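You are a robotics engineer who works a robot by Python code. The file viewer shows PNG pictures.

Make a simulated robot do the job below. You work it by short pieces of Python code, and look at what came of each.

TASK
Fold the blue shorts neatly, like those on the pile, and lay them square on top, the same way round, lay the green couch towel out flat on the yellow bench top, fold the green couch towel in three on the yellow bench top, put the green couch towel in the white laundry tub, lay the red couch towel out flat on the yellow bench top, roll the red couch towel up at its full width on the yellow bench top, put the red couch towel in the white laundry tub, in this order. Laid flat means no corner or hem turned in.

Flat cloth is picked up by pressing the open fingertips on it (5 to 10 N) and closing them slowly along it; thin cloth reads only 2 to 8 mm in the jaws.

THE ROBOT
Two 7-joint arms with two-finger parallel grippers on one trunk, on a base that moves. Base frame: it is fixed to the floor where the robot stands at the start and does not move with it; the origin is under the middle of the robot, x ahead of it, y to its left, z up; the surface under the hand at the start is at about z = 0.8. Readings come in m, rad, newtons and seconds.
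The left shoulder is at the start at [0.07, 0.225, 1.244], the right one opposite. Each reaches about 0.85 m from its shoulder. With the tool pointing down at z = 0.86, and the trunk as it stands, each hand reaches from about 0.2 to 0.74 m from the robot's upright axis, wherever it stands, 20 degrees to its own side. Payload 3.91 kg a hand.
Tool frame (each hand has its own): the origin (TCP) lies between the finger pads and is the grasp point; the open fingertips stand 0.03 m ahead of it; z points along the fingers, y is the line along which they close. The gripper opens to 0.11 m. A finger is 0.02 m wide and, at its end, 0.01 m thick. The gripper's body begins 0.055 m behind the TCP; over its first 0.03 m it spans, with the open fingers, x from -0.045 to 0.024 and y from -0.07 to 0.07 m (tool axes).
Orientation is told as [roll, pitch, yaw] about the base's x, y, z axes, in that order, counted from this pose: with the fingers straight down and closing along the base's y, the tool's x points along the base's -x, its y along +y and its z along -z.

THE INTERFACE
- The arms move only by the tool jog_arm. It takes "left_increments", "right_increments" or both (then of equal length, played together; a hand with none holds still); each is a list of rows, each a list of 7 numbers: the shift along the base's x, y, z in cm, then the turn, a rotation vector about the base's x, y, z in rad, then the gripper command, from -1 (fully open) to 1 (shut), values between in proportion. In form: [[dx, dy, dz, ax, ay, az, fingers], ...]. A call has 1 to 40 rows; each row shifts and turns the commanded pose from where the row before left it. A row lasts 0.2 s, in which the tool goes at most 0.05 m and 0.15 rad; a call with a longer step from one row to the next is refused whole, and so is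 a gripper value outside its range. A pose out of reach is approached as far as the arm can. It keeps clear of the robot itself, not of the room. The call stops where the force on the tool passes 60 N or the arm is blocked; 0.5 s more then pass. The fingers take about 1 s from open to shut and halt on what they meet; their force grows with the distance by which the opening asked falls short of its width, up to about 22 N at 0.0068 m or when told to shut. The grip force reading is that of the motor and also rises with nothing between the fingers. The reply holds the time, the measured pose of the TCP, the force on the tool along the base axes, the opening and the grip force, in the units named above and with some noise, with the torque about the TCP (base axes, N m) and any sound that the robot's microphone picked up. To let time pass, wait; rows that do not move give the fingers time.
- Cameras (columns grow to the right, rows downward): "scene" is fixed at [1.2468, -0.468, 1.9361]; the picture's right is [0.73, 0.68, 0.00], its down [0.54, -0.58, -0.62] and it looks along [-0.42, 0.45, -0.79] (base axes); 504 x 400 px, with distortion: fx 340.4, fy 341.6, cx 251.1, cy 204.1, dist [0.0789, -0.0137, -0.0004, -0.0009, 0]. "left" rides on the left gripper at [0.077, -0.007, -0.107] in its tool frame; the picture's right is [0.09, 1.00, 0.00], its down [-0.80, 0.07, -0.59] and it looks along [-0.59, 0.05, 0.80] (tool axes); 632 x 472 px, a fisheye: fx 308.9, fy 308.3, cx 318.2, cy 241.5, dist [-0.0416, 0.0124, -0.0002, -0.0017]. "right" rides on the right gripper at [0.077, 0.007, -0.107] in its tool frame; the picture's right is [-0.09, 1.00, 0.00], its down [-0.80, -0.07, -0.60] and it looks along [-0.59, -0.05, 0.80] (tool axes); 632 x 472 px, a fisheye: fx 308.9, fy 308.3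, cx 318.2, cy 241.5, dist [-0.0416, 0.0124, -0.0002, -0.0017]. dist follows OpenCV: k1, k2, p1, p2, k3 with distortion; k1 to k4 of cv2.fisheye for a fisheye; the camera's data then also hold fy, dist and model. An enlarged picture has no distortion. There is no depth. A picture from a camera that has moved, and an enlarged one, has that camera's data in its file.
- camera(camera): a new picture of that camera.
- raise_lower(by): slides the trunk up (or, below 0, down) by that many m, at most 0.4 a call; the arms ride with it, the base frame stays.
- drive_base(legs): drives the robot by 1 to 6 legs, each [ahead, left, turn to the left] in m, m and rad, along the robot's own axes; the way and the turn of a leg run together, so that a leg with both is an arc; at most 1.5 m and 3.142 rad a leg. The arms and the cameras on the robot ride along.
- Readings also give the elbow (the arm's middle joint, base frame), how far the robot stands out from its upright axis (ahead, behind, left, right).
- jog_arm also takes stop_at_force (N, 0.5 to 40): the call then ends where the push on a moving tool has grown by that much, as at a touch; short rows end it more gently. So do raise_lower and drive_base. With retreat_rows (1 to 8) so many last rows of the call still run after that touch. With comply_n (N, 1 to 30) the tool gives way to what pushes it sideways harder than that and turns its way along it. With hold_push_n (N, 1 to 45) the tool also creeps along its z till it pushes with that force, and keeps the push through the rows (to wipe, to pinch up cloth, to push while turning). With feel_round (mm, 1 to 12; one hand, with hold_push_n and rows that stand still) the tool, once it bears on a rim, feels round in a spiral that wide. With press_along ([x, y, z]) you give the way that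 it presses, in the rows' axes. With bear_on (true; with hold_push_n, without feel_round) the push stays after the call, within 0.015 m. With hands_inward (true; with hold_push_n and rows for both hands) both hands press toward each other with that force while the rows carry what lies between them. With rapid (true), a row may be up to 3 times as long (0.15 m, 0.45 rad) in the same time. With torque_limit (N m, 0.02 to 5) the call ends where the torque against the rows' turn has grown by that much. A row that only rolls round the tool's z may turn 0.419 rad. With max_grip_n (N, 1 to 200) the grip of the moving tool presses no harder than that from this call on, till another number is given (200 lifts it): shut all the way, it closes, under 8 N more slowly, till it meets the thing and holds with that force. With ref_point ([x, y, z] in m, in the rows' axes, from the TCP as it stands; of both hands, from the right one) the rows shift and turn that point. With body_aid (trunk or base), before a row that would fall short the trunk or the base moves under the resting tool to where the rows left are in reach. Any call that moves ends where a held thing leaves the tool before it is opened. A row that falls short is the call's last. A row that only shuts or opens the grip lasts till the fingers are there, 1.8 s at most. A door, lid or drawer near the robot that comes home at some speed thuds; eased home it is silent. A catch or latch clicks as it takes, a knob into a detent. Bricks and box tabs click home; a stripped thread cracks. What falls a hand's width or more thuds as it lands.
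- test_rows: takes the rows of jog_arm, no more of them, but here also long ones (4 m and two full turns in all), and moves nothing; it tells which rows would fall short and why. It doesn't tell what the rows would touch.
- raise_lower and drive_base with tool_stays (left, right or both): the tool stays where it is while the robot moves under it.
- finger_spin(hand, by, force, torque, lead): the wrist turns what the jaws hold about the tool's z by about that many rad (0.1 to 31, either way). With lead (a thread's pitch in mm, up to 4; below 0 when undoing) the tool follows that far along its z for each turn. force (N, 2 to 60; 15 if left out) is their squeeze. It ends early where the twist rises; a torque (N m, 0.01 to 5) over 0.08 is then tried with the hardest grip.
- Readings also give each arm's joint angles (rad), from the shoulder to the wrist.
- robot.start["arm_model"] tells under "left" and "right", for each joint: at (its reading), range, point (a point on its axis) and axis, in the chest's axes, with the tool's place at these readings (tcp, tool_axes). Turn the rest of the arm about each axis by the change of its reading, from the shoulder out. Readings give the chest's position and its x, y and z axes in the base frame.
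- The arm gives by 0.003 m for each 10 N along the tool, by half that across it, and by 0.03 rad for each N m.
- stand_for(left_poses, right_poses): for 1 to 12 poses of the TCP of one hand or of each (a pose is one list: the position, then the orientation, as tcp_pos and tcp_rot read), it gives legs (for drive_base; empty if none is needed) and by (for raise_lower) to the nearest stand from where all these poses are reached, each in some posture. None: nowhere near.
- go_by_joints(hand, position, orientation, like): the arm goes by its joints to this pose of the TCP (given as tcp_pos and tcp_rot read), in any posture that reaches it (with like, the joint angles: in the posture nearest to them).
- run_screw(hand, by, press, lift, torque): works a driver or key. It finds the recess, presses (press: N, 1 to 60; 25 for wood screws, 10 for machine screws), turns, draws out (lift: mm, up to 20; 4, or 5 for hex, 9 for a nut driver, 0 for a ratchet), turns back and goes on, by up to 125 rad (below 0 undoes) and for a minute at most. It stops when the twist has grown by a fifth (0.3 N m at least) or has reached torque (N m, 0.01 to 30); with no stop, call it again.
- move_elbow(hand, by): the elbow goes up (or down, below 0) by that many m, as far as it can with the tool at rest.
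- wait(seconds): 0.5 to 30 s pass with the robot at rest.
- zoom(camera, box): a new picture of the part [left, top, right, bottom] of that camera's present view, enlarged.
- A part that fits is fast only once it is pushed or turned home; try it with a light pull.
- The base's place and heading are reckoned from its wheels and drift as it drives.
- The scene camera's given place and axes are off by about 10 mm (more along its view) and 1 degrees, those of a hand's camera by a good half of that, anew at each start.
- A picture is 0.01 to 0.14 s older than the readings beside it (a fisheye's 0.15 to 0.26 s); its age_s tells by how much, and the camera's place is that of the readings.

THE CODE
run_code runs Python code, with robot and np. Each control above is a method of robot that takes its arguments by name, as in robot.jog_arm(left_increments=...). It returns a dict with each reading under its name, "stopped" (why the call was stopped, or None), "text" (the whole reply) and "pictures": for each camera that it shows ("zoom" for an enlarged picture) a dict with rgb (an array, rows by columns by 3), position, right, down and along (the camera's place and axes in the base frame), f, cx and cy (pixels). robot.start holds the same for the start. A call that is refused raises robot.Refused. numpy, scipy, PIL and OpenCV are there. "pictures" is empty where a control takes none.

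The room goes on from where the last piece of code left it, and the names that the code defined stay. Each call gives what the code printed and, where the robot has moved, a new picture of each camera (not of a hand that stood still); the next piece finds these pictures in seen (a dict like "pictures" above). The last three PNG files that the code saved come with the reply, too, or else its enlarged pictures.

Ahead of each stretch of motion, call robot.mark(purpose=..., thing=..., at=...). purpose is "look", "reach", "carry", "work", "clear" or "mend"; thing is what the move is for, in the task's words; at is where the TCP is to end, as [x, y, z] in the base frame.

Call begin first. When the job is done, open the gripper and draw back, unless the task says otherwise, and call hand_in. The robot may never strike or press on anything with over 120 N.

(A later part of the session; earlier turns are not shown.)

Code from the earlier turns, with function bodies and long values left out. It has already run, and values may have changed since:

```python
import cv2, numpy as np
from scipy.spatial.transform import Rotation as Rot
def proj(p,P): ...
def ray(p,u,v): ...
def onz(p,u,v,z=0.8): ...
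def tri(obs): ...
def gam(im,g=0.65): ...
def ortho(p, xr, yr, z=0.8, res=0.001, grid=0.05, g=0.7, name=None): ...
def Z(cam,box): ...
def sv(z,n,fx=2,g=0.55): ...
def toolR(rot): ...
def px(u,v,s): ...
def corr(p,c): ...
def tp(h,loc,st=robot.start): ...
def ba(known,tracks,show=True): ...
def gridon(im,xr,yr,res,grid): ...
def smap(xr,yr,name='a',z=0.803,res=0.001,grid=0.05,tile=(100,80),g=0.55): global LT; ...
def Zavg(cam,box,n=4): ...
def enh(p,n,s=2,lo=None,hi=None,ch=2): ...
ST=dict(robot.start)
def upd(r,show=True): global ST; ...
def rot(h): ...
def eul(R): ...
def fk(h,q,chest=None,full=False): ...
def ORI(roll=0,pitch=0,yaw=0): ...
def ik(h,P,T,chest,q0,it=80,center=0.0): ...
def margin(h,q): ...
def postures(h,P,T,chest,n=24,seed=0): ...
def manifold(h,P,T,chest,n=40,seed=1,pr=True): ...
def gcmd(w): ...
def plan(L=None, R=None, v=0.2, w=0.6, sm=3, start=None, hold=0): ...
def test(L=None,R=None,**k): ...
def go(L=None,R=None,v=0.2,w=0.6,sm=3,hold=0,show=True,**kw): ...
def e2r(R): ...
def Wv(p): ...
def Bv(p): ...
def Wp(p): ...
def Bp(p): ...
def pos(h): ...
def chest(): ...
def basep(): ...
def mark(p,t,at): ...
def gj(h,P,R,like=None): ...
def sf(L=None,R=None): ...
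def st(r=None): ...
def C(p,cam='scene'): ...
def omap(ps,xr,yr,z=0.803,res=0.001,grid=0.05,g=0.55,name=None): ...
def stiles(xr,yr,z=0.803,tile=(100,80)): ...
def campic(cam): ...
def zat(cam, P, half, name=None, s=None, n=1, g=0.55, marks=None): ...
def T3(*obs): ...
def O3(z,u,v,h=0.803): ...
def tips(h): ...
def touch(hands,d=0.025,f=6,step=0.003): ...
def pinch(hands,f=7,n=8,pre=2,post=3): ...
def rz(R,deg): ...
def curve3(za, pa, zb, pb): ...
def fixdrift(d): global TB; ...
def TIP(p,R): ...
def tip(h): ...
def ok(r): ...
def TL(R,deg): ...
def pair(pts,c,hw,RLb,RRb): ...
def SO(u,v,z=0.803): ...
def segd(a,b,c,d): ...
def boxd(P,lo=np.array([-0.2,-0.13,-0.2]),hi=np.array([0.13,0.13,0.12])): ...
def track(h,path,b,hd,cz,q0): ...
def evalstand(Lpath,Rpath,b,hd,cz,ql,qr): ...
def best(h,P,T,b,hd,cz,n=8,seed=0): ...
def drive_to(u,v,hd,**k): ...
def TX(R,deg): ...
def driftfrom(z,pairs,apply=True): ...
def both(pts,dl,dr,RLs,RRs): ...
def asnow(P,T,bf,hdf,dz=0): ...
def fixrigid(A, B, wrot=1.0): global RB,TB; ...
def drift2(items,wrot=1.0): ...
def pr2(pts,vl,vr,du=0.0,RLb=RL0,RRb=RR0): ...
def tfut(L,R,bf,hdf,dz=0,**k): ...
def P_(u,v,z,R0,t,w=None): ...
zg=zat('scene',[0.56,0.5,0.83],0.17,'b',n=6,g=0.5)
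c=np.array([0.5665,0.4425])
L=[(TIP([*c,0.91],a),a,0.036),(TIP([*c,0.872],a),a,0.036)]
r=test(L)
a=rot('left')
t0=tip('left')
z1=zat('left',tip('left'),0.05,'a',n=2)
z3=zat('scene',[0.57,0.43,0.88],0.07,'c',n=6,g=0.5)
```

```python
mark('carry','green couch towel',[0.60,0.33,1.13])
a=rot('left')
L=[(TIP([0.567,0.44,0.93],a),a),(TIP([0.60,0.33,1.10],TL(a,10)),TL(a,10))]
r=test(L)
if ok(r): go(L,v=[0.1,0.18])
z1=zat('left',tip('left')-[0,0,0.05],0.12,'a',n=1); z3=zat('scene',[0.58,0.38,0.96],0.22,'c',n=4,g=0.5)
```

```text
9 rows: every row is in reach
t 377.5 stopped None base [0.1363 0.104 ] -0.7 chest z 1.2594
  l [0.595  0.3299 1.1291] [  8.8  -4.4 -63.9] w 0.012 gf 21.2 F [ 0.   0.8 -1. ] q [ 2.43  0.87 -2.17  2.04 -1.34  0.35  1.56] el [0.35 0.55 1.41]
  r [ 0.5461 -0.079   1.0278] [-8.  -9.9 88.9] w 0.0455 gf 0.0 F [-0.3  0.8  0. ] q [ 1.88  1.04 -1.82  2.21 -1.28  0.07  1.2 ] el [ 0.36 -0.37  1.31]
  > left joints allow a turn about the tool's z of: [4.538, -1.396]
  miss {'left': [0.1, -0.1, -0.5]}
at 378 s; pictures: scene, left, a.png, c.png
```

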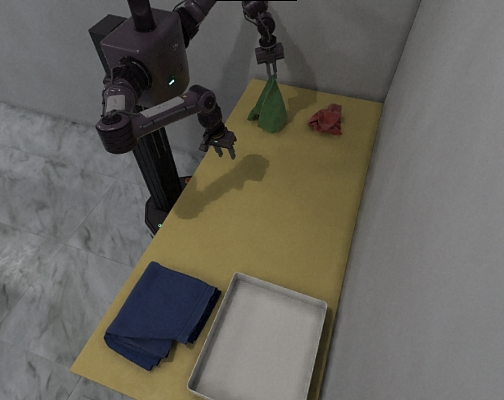

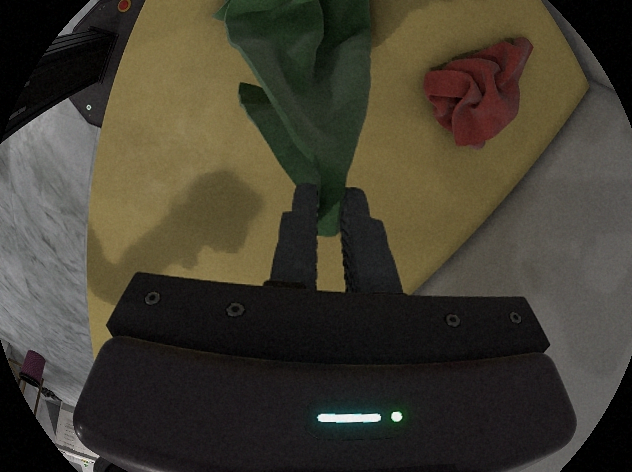

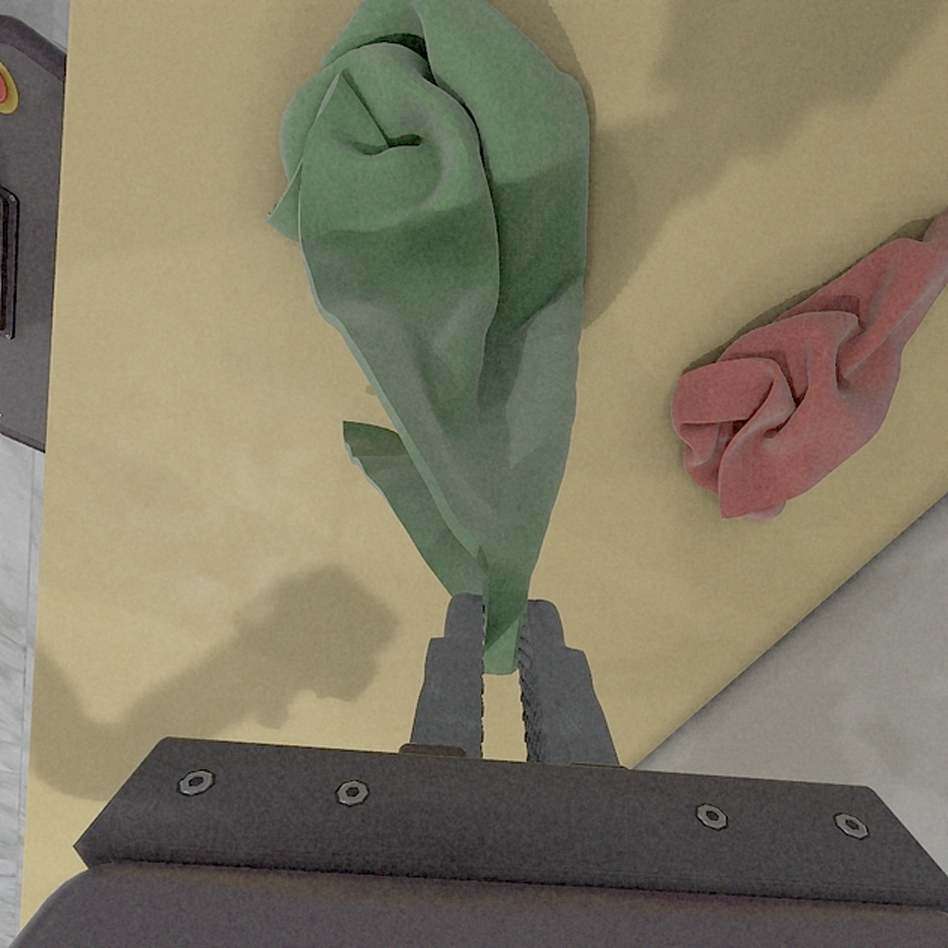

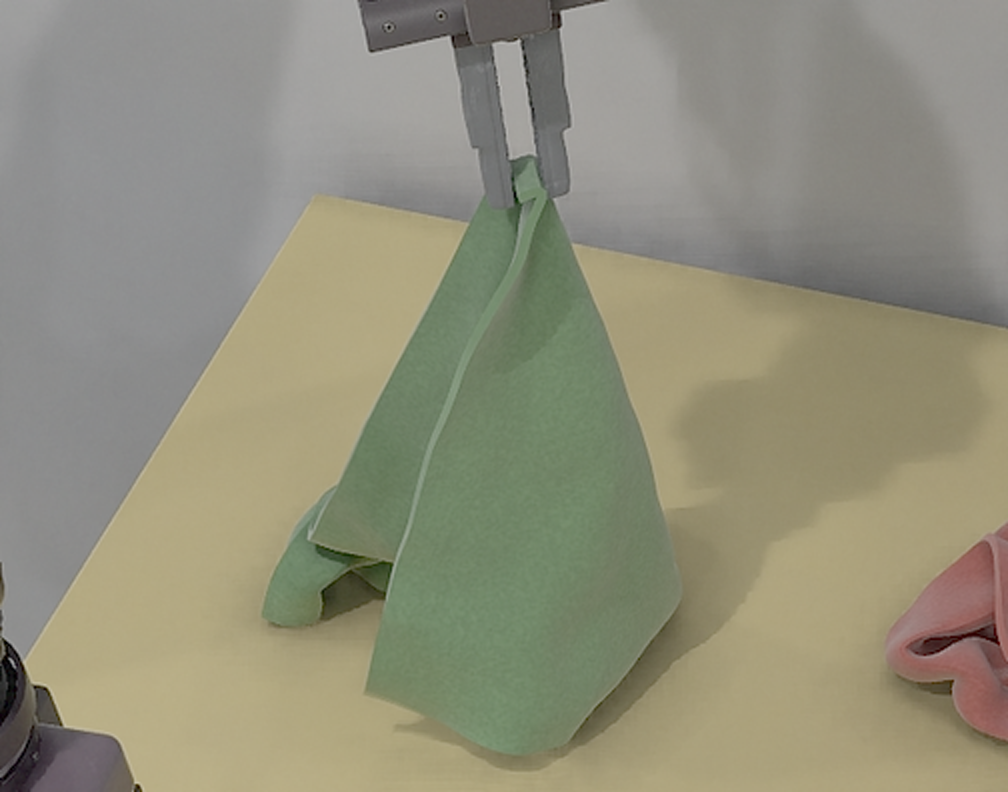

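```python
k=T3((z1,345,423),(z3,367,692)); print('short',np.linalg.norm(k-tip('left')))
k2=T3((z1,322,310),(z3,309,538)); print('to bend',np.linalg.norm(k2-tip('left')))
for dz in (0.0,0.1,0.18):
  for yaw,p in ((-90,-20),(-120,-20),(-90,-35)):
    a=TL(ORI(0,p,yaw),15)
    print(dz,yaw,p,end=' '); tfut([(TIP([0.64,0.14,1.34],a),a)],None,basep()[0],np.degrees(basep()[1]),dz)
```

```text
[0.5414 0.2965 0.8415] miss mm [0.6 0.6]
short 0.26674368988907665
[0.5015 0.3509 0.8787] miss mm [7.4 7.4]
to bend 0.24283712400481602
0.0 -90 -20 10 rows: every row is in reach
0.0 -120 -20 11 rows: every row is in reach
0.0 -90 -35 10 rows: every row is in reach
0.1 -90 -20 8 rows: every row is in reach
0.1 -120 -20 11 rows: every row is in reach
0.1 -90 -35 9 rows: every row is in reach
0.18 -90 -20 7 rows: every row is in reach
0.18 -120 -20 11 rows: every row is in reach
0.18 -90 -35 9 rows: every row is in reach
at 379 s; pictures: scene
```

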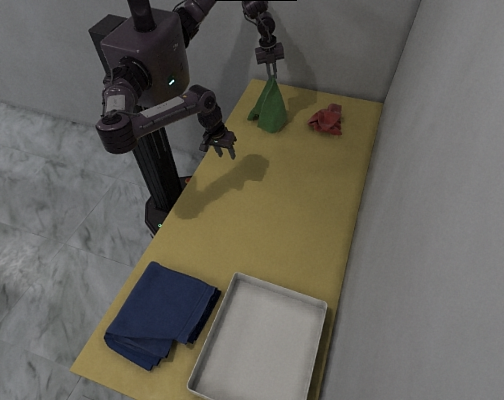

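```python
mark('carry','green couch towel',[0.66,0.16,1.35])
a=TL(ORI(0,-15,-64),12); b=ORI(0,-45,55)
L=[(TIP([0.62,0.29,1.23],TL(ORI(0,-6,-64),12)),TL(ORI(0,-6,-64),12)),(TIP([0.67,0.17,1.325],a),a)]
R=[([0.52,-0.08,1.06],ORI(0,-28,72),0.05),([0.50,-0.05,1.10],b,0.055)]
r=test(L,R)
if ok(r):
    go(L,R,v=0.15)
    upd(robot.wait(seconds=1.0),show=False)
z1=zat('left',tip('left')-[0,0,0.15],0.15,'a',n=1); z2=zat('right',tip('left')-[0,0,0.27],0.25,'b'); z3=zat('scene',tip('left')-[0,0,0.25],0.28,'c',n=3,g=0.5)
```

```text
10 rows: right hand would fall short: row 9, 10 (row 9: joint 4 at its end (1 is at the shoulder); short by 0.009 m and 0.07 rad; the last pose is in reach with the trunk moved by 0.05 m; with body_aid the robot looks for a place from which the rows are in reach)
at 379 s; pictures: scene, a.png, b.png, c.png
```

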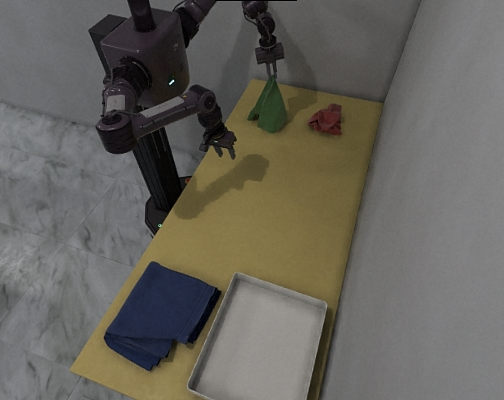

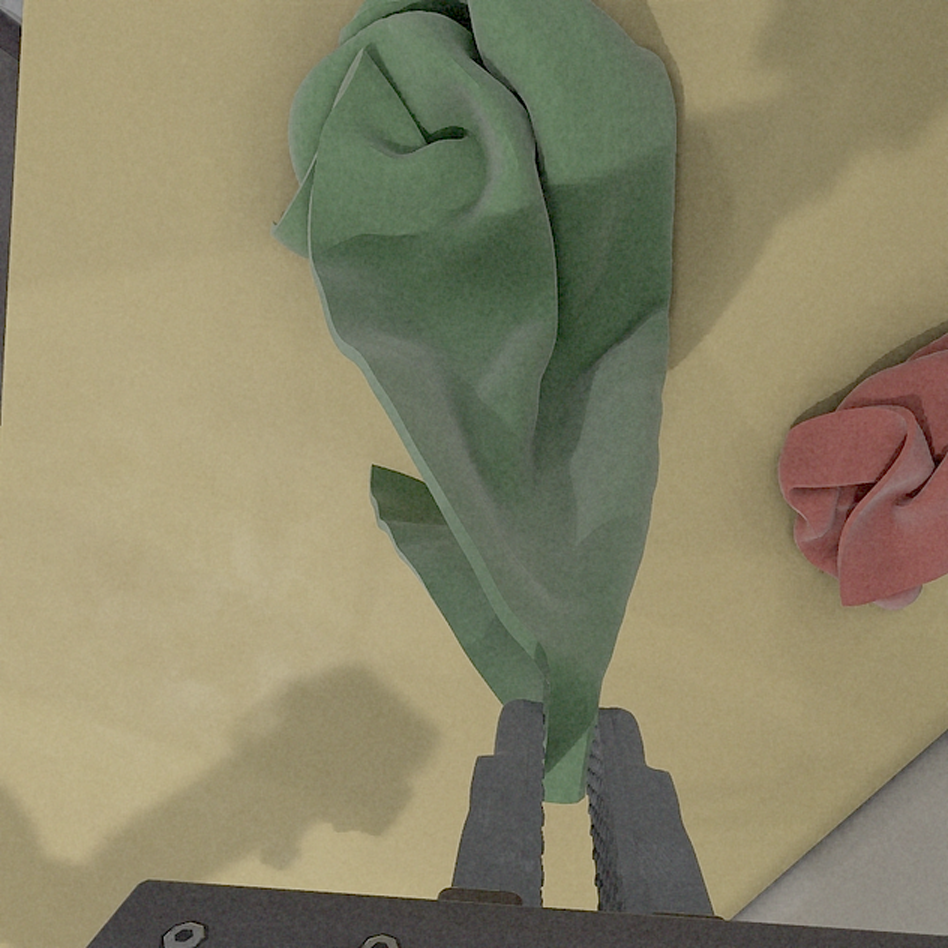

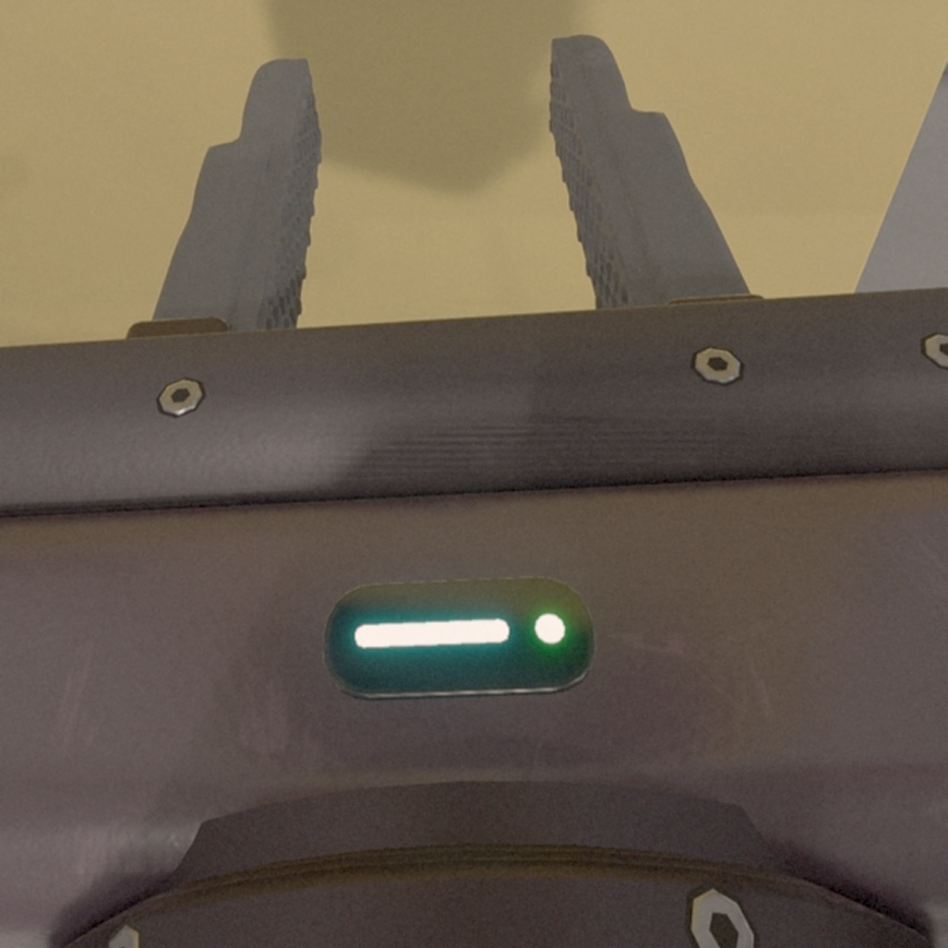

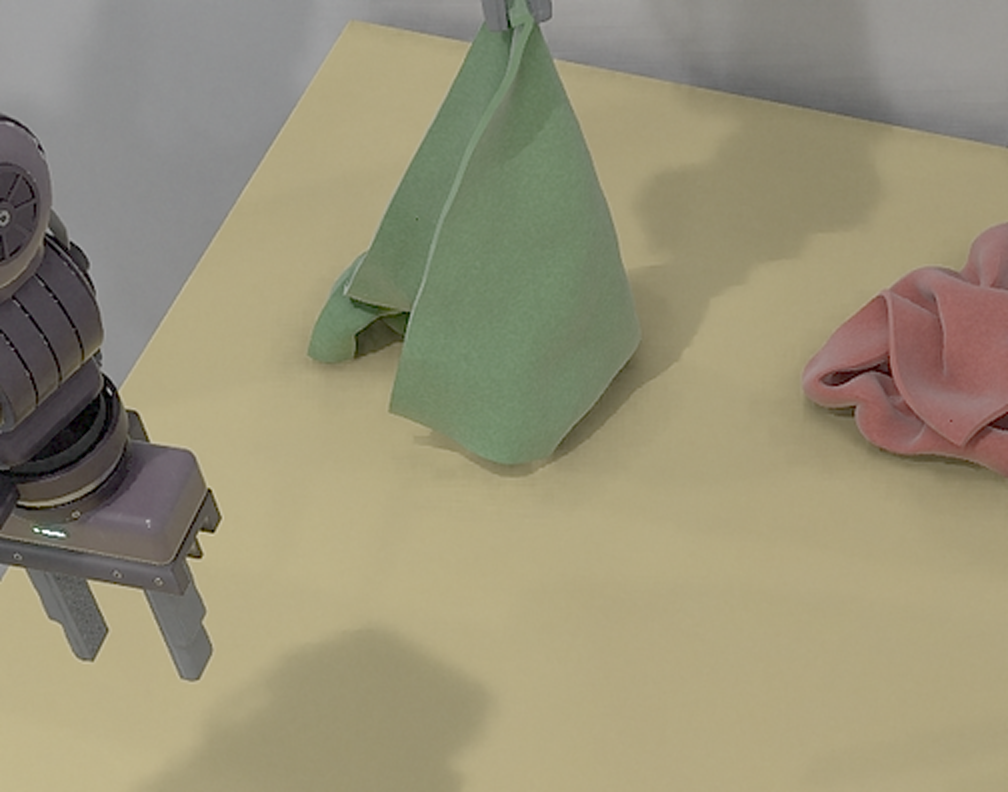

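```python
a=TL(ORI(0,-15,-64),15); b=ORI(0,-42,62)
L=[(TIP([0.63,0.30,1.23],TL(ORI(0,-6,-64),12)),TL(ORI(0,-6,-64),12)),(TIP([0.71,0.18,1.325],a),a)]
R=[([0.555,-0.07,1.06],ORI(0,-26,76),0.05),([0.57,-0.04,1.10],b,0.055)]
r=test(L,R)
if ok(r):
    go(L,R,v=0.15)
    upd(robot.wait(seconds=1.0),show=False)
    z1=zat('left',tip('left')-[0,0,0.15],0.15,'a',n=1); z2=zat('right',tip('left')-[0,0,0.27],0.25,'b'); z3=zat('scene',tip('left')-[0,0,0.25],0.28,'c',n=3,g=0.5)
```

```text
10 rows: every row is in reach
t 383.1 stopped None base [0.1364 0.104 ] -0.7 chest z 1.2583
  l [0.6982 0.1869 1.3528] [ 14.8 -21.  -68.5] w 0.012 gf 21.3 F [ 0.7 -0.4 -2.5] q [ 2.57  0.37 -2.04  1.35 -1.26  0.73  1.49] el [0.37 0.42 1.49]
  r [ 0.5702 -0.0407  1.1001] [  0.1 -42.2  62.2] w 0.0533 gf 0.0 F [-2.3  0.5  0. ] q [ 1.8   1.33 -1.67  2.28 -0.89  0.19  1.54] el [ 0.29 -0.41  1.28]
  > left joints allow a turn about the tool's z of: [4.887, -1.571]
  > right joints allow a turn about the tool's z of: [1.396, -4.538]
  miss {'left': [-1.0, -0.1, 0.7], 'right': [0.2, -0.7, 0.1]}
at 386 s; pictures: scene, right, left, a.png, b.png, c.png
```

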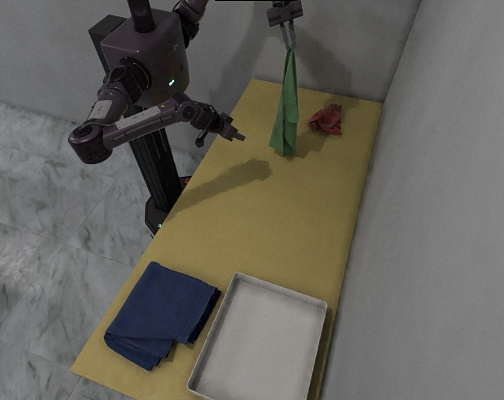

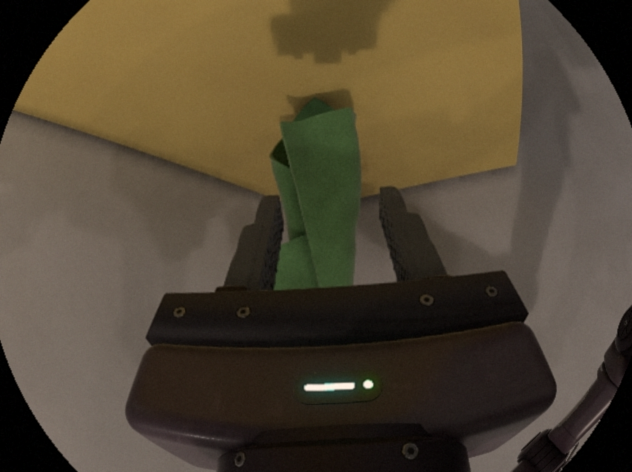

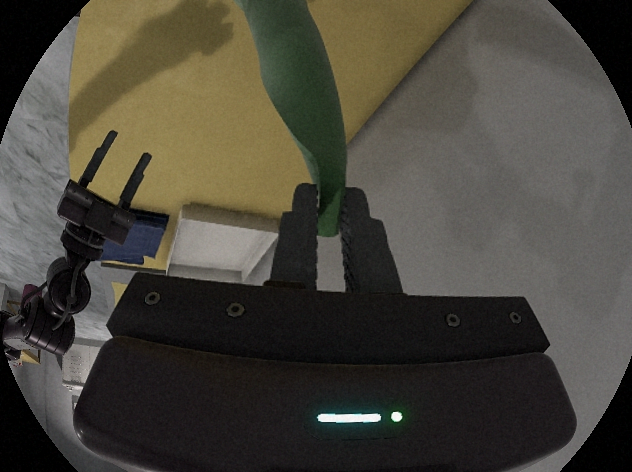

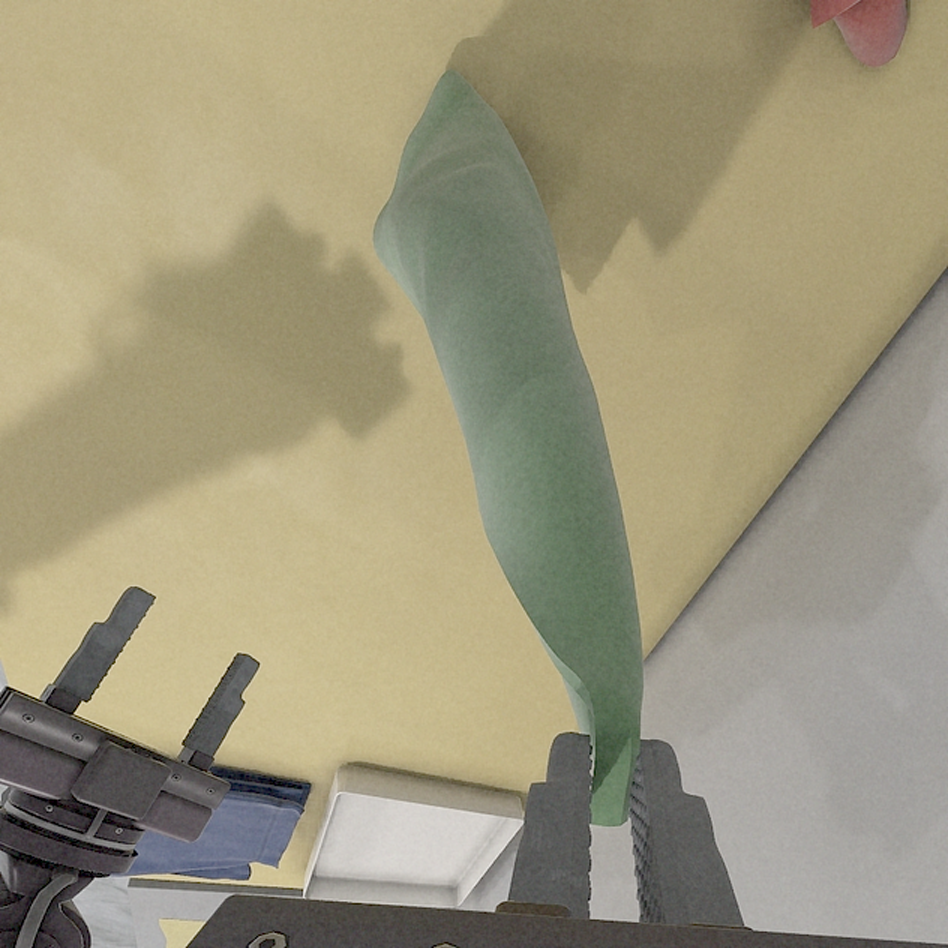

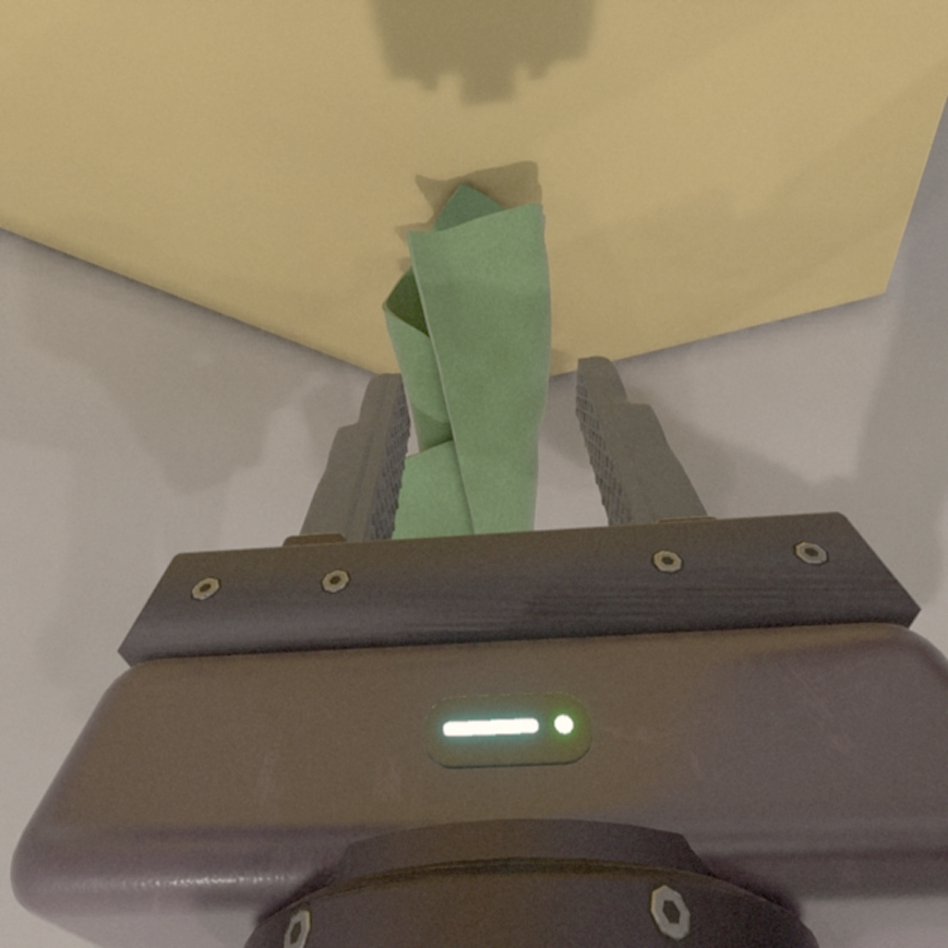

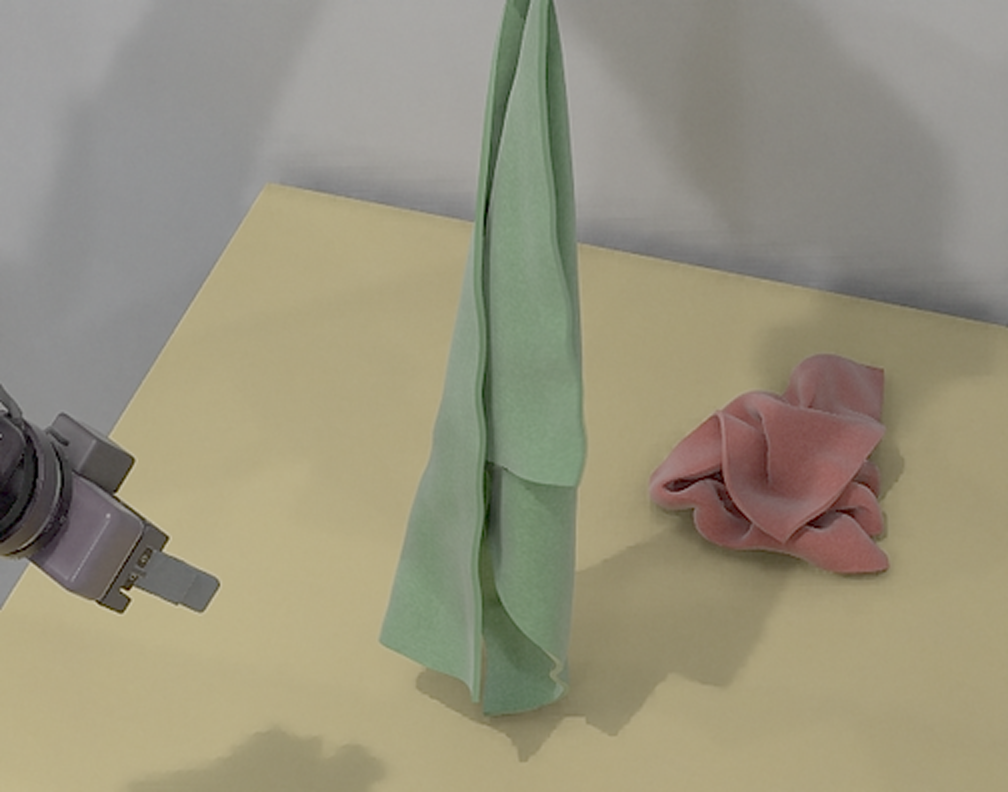

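```python
z2=zat('right',[0.73,0.15,1.03],0.09,'b',n=2); z3=zat('scene',[0.73,0.15,1.06],0.09,'c',n=6,g=0.5)
print(tip('left'))
```

```text
[0.7092 0.1801 1.3257]
at 389 s; pictures: b.png, c.png
```

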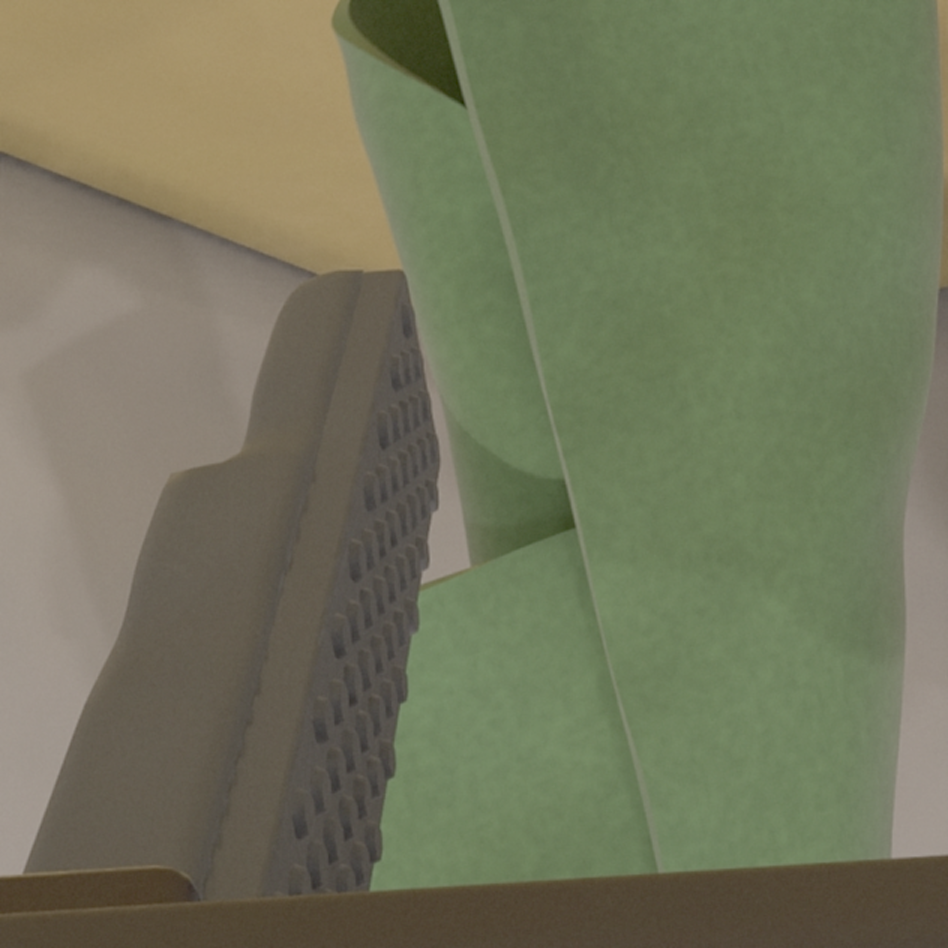

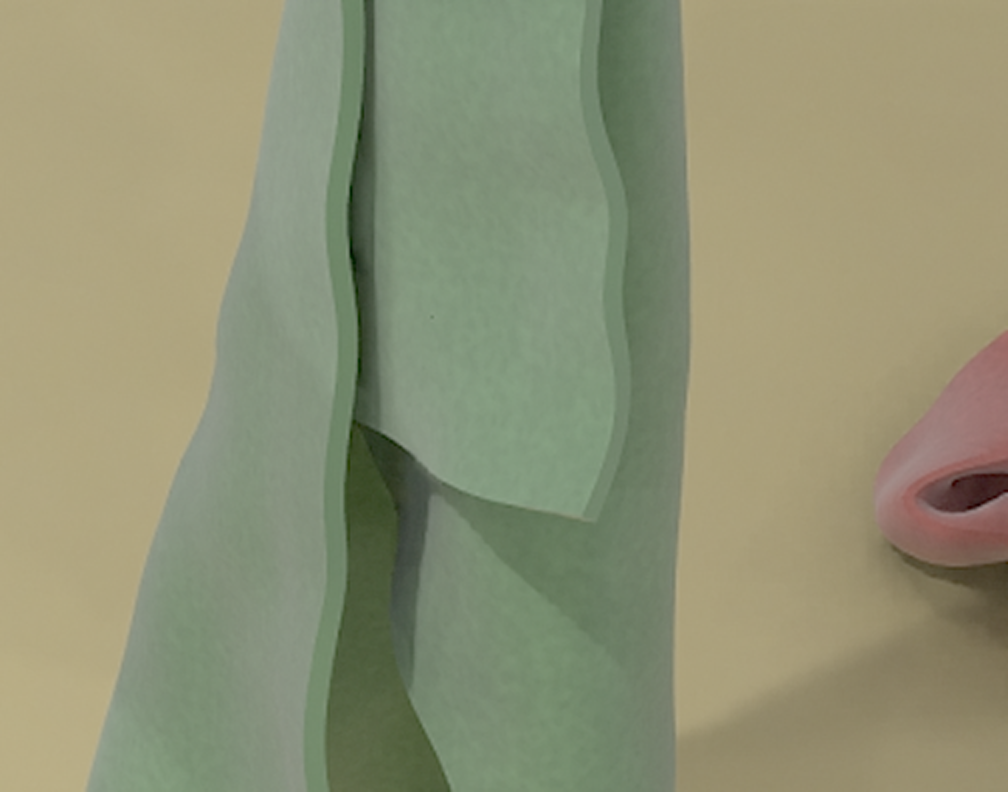

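```python
E=curve3(z2,[(425,586),(470,568),(520,549),(575,528)],z3,[(355,420),(400,448),(440,482),(490,502),(540,512),(592,520)])
print([O3(z3,592,520,h).round(3) for h in (1.04,1.05,1.06,1.07)])
zz=zat('right',tip('left')-[0,0,0.27],0.25,None); zs=zat('scene',tip('left')-[0,0,0.25],0.28,None)
print('long corner');k=T3((zz,412,234),(zs,478,702)); print(np.linalg.norm(k-tip('left')))
print('bottom');k=T3((zz,467,185),(zs,485,715)); print(np.linalg.norm(k-tip('left')))
```

```text
(425, 586) [464. 492.] [0.7302 0.1272 1.0542] 0.0
(470, 568) [436. 478.] [0.7233 0.1324 1.0512] 0.1
(520, 549) [415. 461.] [0.7172 0.1405 1.0474] 0.1
(575, 528) [393. 444.] [0.7102 0.1493 1.043 ] 0.0
[array([0.752, 0.144, 1.04 ]), array([0.754, 0.132, 1.05 ]), array([0.757, 0.12 , 1.06 ]), array([0.759, 0.109, 1.07 ])]
long corner
[0.7199 0.1303 0.8783] miss mm [3. 3.]
0.45028630078991283
bottom
[0.7083 0.2019 0.7954] miss mm [3.2 3.2]
0.5307697483377823
at 389 s; pictures: 883_zoom.png, 884_zoom.png
```

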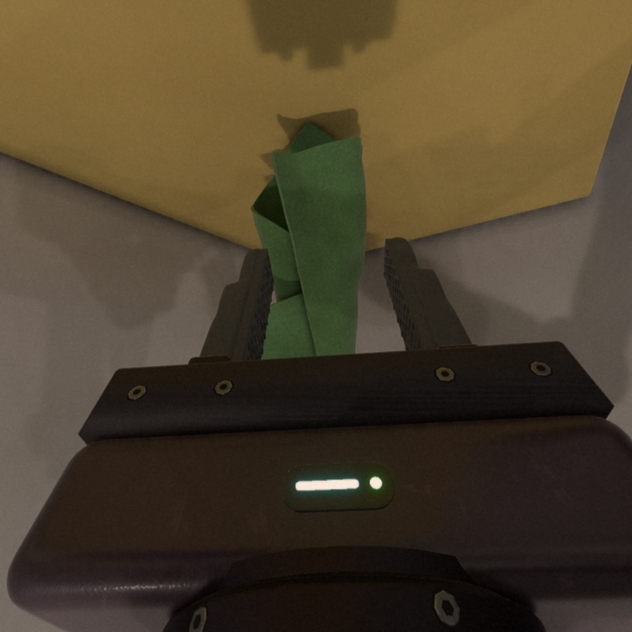

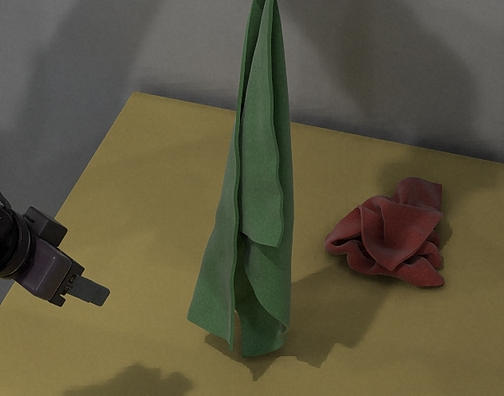

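```python
mark('reach','green couch towel',[0.62,0.08,1.11])
a=rot('left')@Rot.from_euler('z',88,degrees=True).as_matrix()
L=[(TIP([0.735,0.17,1.345],a),a)]
r=test(L)
if ok(r):
    go(L,v=0.1,w=0.5)
    upd(robot.wait(seconds=1.0),show=False)
    z2=zat('right',[0.68,0.13,1.07],0.1,'b',n=1); z3=zat('scene',[0.68,0.13,1.08],0.11,'c',n=3,g=0.5); z1=zat('left',[0.68,0.13,1.08],0.12,'a')
```

```text
15 rows: every row is in reach
t 392.8 stopped None base [0.1364 0.104 ] -0.7 chest z 1.2585
  l [0.7243 0.177  1.3726] [  21.7   13.  -151.2] w 0.0117 gf 21.3 F [-0.2  0.8 -2.4] q [ 2.61  0.21 -2.22  1.17 -1.14  0.91 -0.05] el [0.37 0.37 1.51]
  r [ 0.57   -0.0408  1.1002] [  0.1 -42.2  62.2] w 0.0533 gf 0.0 F [-0.8  1.6  2.4] q [ 1.8   1.33 -1.67  2.28 -0.89  0.19  1.54] el [ 0.29 -0.41  1.28]
  > left joints allow a turn about the tool's z of: [3.316, -3.142]
  miss {'left': [0.2, 0.2, 0.5]}
at 394 s; pictures: scene, left, b.png, c.png, a.png
```

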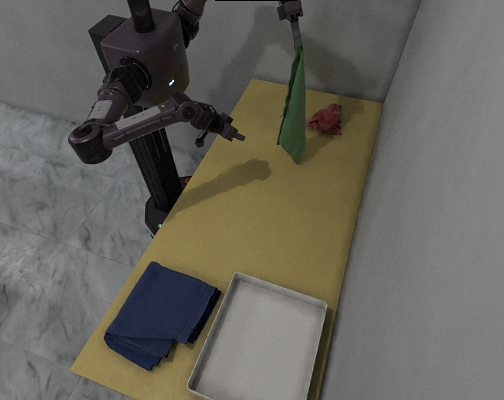

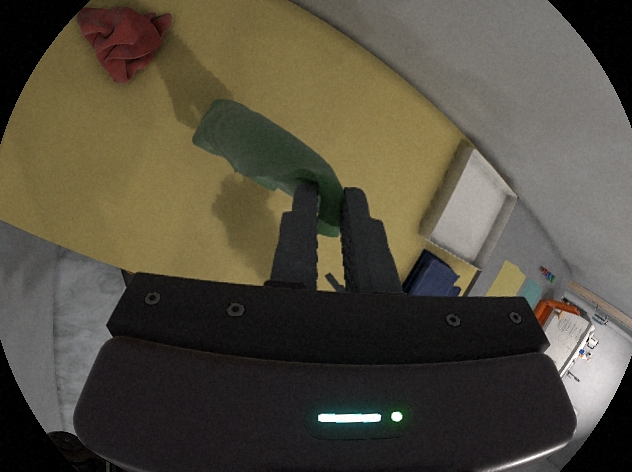

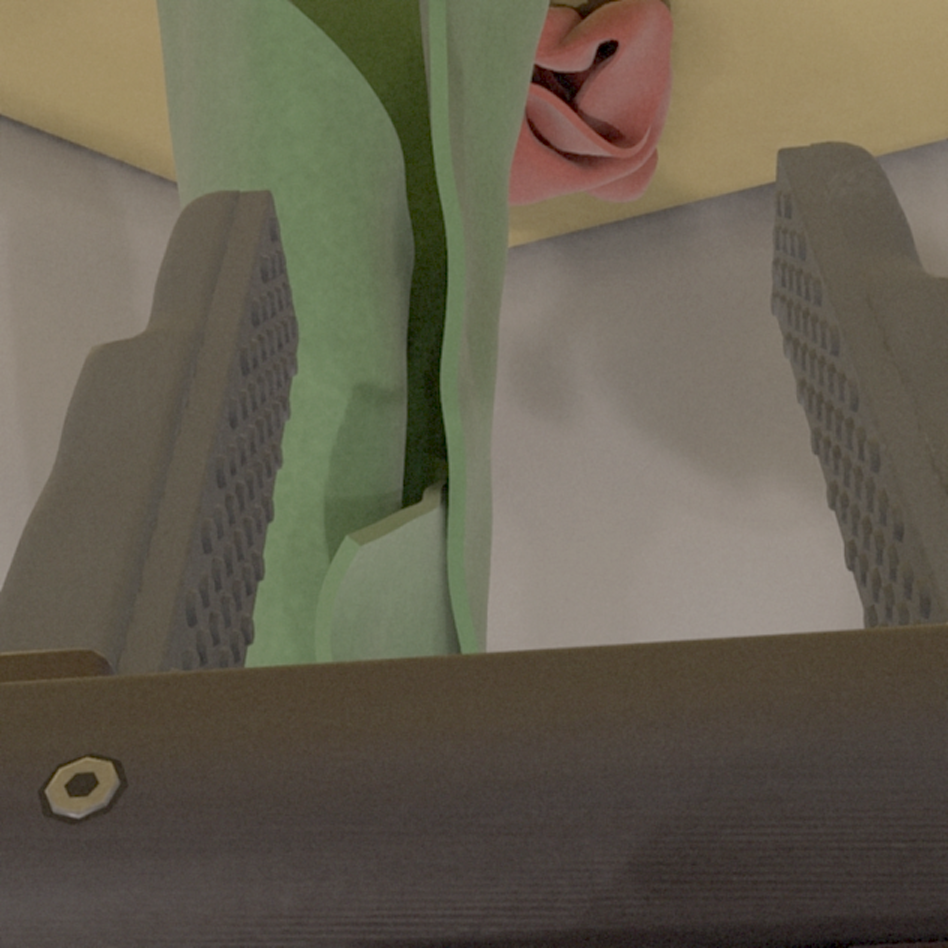

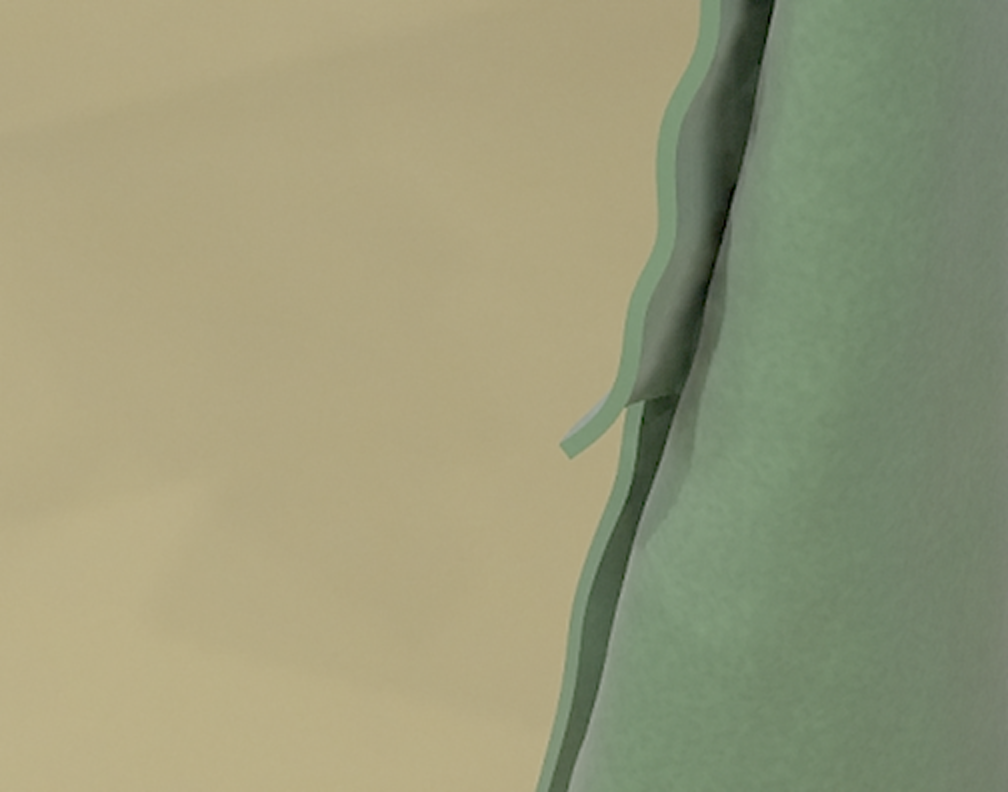

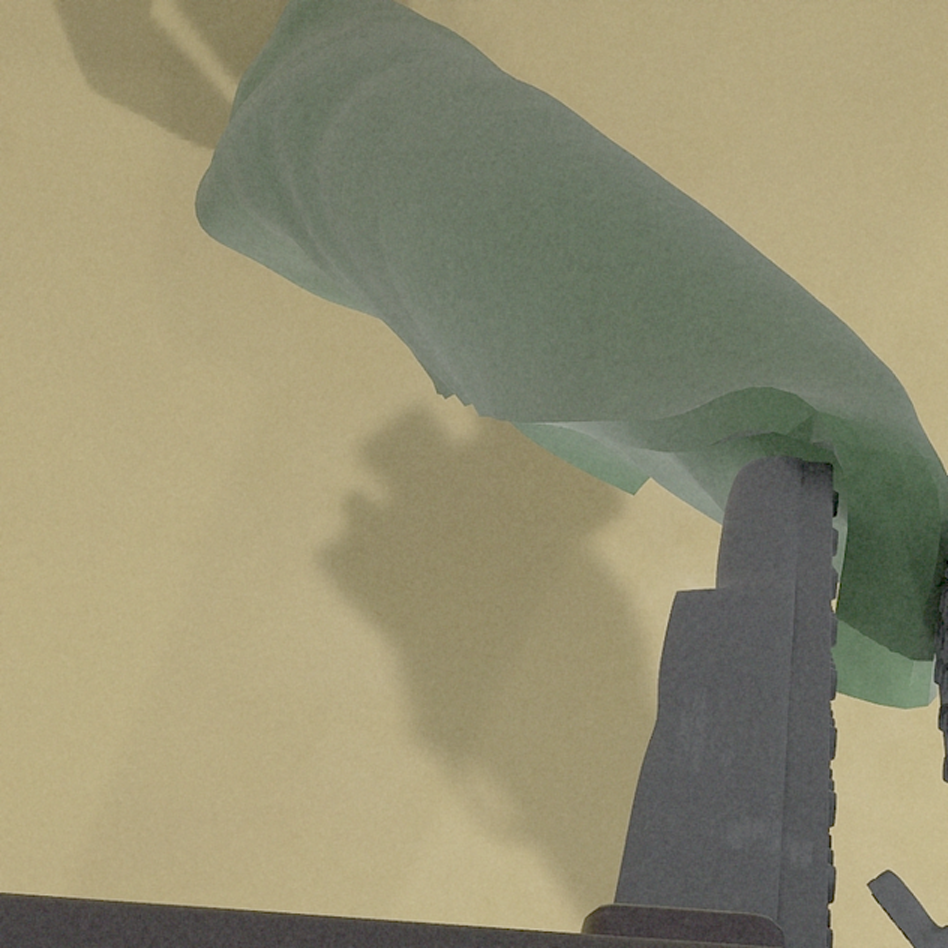

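```python
k=T3((z2,353,540),(z3,566,451)); k=T3((z2,353,540),(z3,566,451),(z1,635,492))
print('low edge');curve3(z2,[(390,521),(428,502),(438,484)],z3,[(566,451),(600,422),(626,406),(650,400),(674,395)])
print('up edge');curve3(z2,[(333,580),(322,620),(320,655)],z3,[(566,451),(610,410),(630,360),(636,305),(665,250),(667,140),(708,40)])
print('long edge');curve3(z2,[(440,100),(455,260),(450,400),(457,560),(468,645)],z3,[(545,790),(578,620),(622,490),(634,410),(650,330),(680,240),(700,160)])
z2=zat('right',[0.68,0.13,1.07],0.1,'b',n=1); z3=zat('scene',[0.68,0.13,1.08],0.11,'c',n=3,g=0.5)
```

```text
[0.7003 0.1103 1.0854] miss mm [0.1 0.1]
[0.7    0.1083 1.0863] miss mm [1.2 1.  1. ]
low edge
(390, 521) [593. 428.] [0.7018 0.1274 1.0795] 0.0
(428, 502) [626. 406.] [0.704  0.1467 1.0725] 0.7
(438, 484) [626. 406.] [0.7031 0.1512 1.0681] 0.1
up edge
(333, 580) [588. 430.] [0.7054 0.1089 1.0937] 0.0
(322, 620) [614. 399.] [0.7104 0.1109 1.102 ] 0.0
(320, 655) [625. 372.] [0.7122 0.1117 1.1095] 0.1
long edge
(440, 100) [557. 730.] [0.6927 0.1475 0.9706] 0.4
(455, 260) [592. 580.] [0.6966 0.1565 1.0107] 0.2
(450, 400) [626. 460.] [0.7023 0.1588 1.0461] 0.2
(457, 560) [654. 318.] [0.7054 0.1614 1.0862] 0.2
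(468, 645) [684. 225.] [0.7087 0.1693 1.1071] 0.2
at 394 s; pictures: b.png, c.png
```

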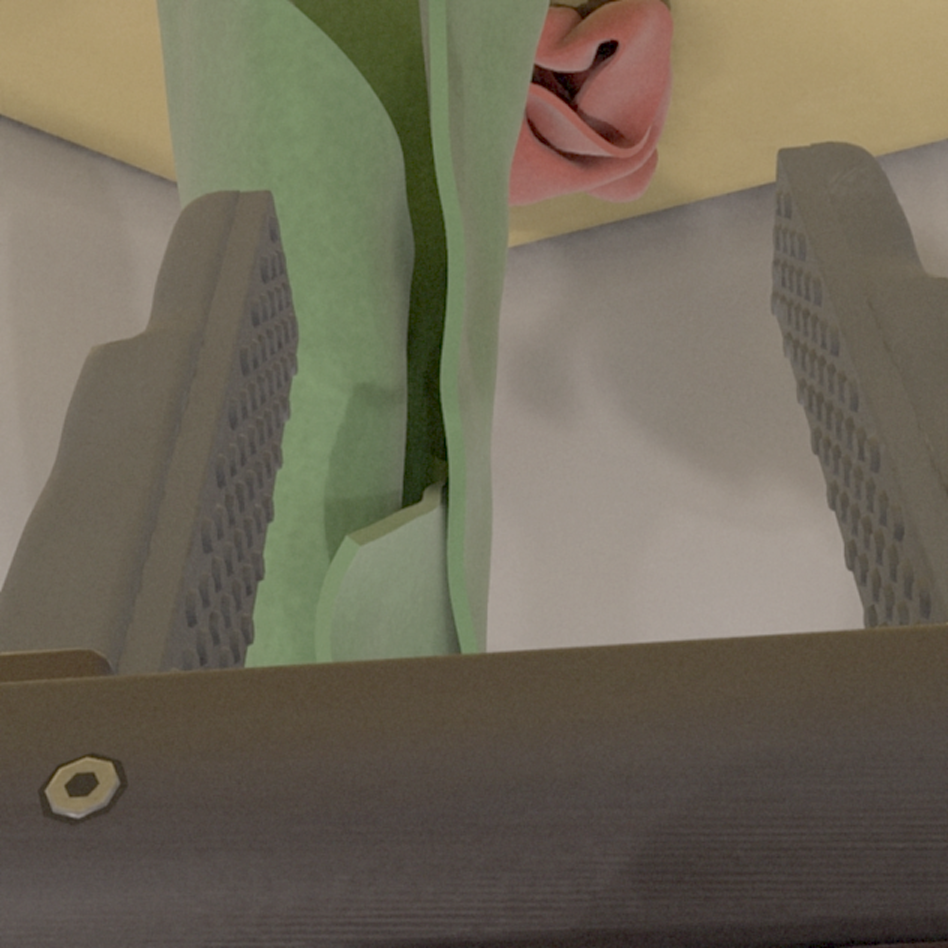

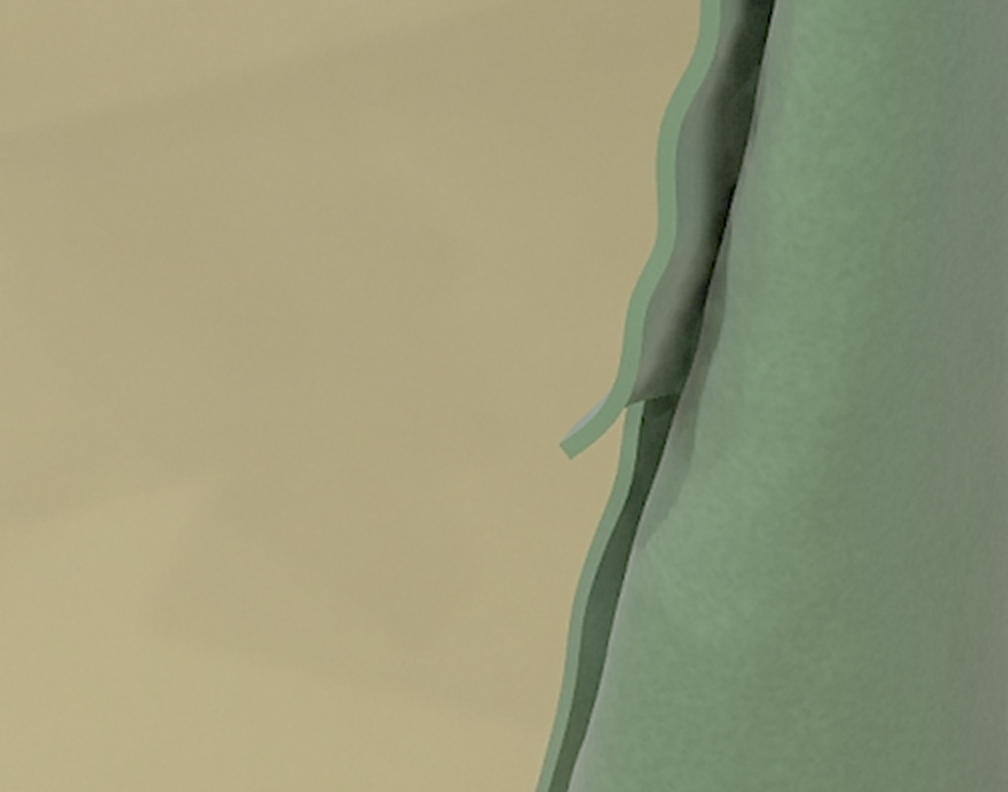

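```python
b=ORI(0,-74,90)
g=np.array([0.704,0.140,1.090])
mark('reach','green couch towel',TIP(g,b))
R=[(TIP([0.675,0.03,1.11],ORI(0,-62,80)),ORI(0,-62,80),0.04),(TIP(g-0.075*b[:,2],b),b,0.032),(TIP(g-0.045*b[:,2],b),b,0.032)]
r=test(None,R+[(TIP(g,b),b)])
if ok(r):
    go(None,R,v=[0.15,0.12,0.08])
    z2=zat('right',g,0.05,'b',n=1,marks=[k,g]); z3=zat('scene',[0.70,0.11,1.09],0.08,'c',n=3,g=0.5,marks=tips('right'))
```

```text
11 rows: every row is in reach
t 396.4 stopped None base [0.1363 0.104 ] -0.7 chest z 1.2577
  l [0.7246 0.1778 1.3716] [  21.6   12.9 -151.6] w 0.0117 gf 21.0 F [-0.4  0.4 -2.2] q [ 2.62  0.21 -2.22  1.17 -1.14  0.92 -0.06] el [0.37 0.37 1.51]
  r [0.7038 0.0684 1.1108] [ -0.2 -73.7  89.9] w 0.0322 gf 0.1 F [-1.1 -1.  -0.3] q [ 1.5   0.81 -1.65  1.52 -0.33  0.8   1.19] el [ 0.42 -0.33  1.24]
  > right joints allow a turn about the tool's z of: [2.443, -4.712]
  miss {'right': [-0.2, 0.5, 0.1]}
at 397 s; pictures: scene, right, b.png, c.png
```

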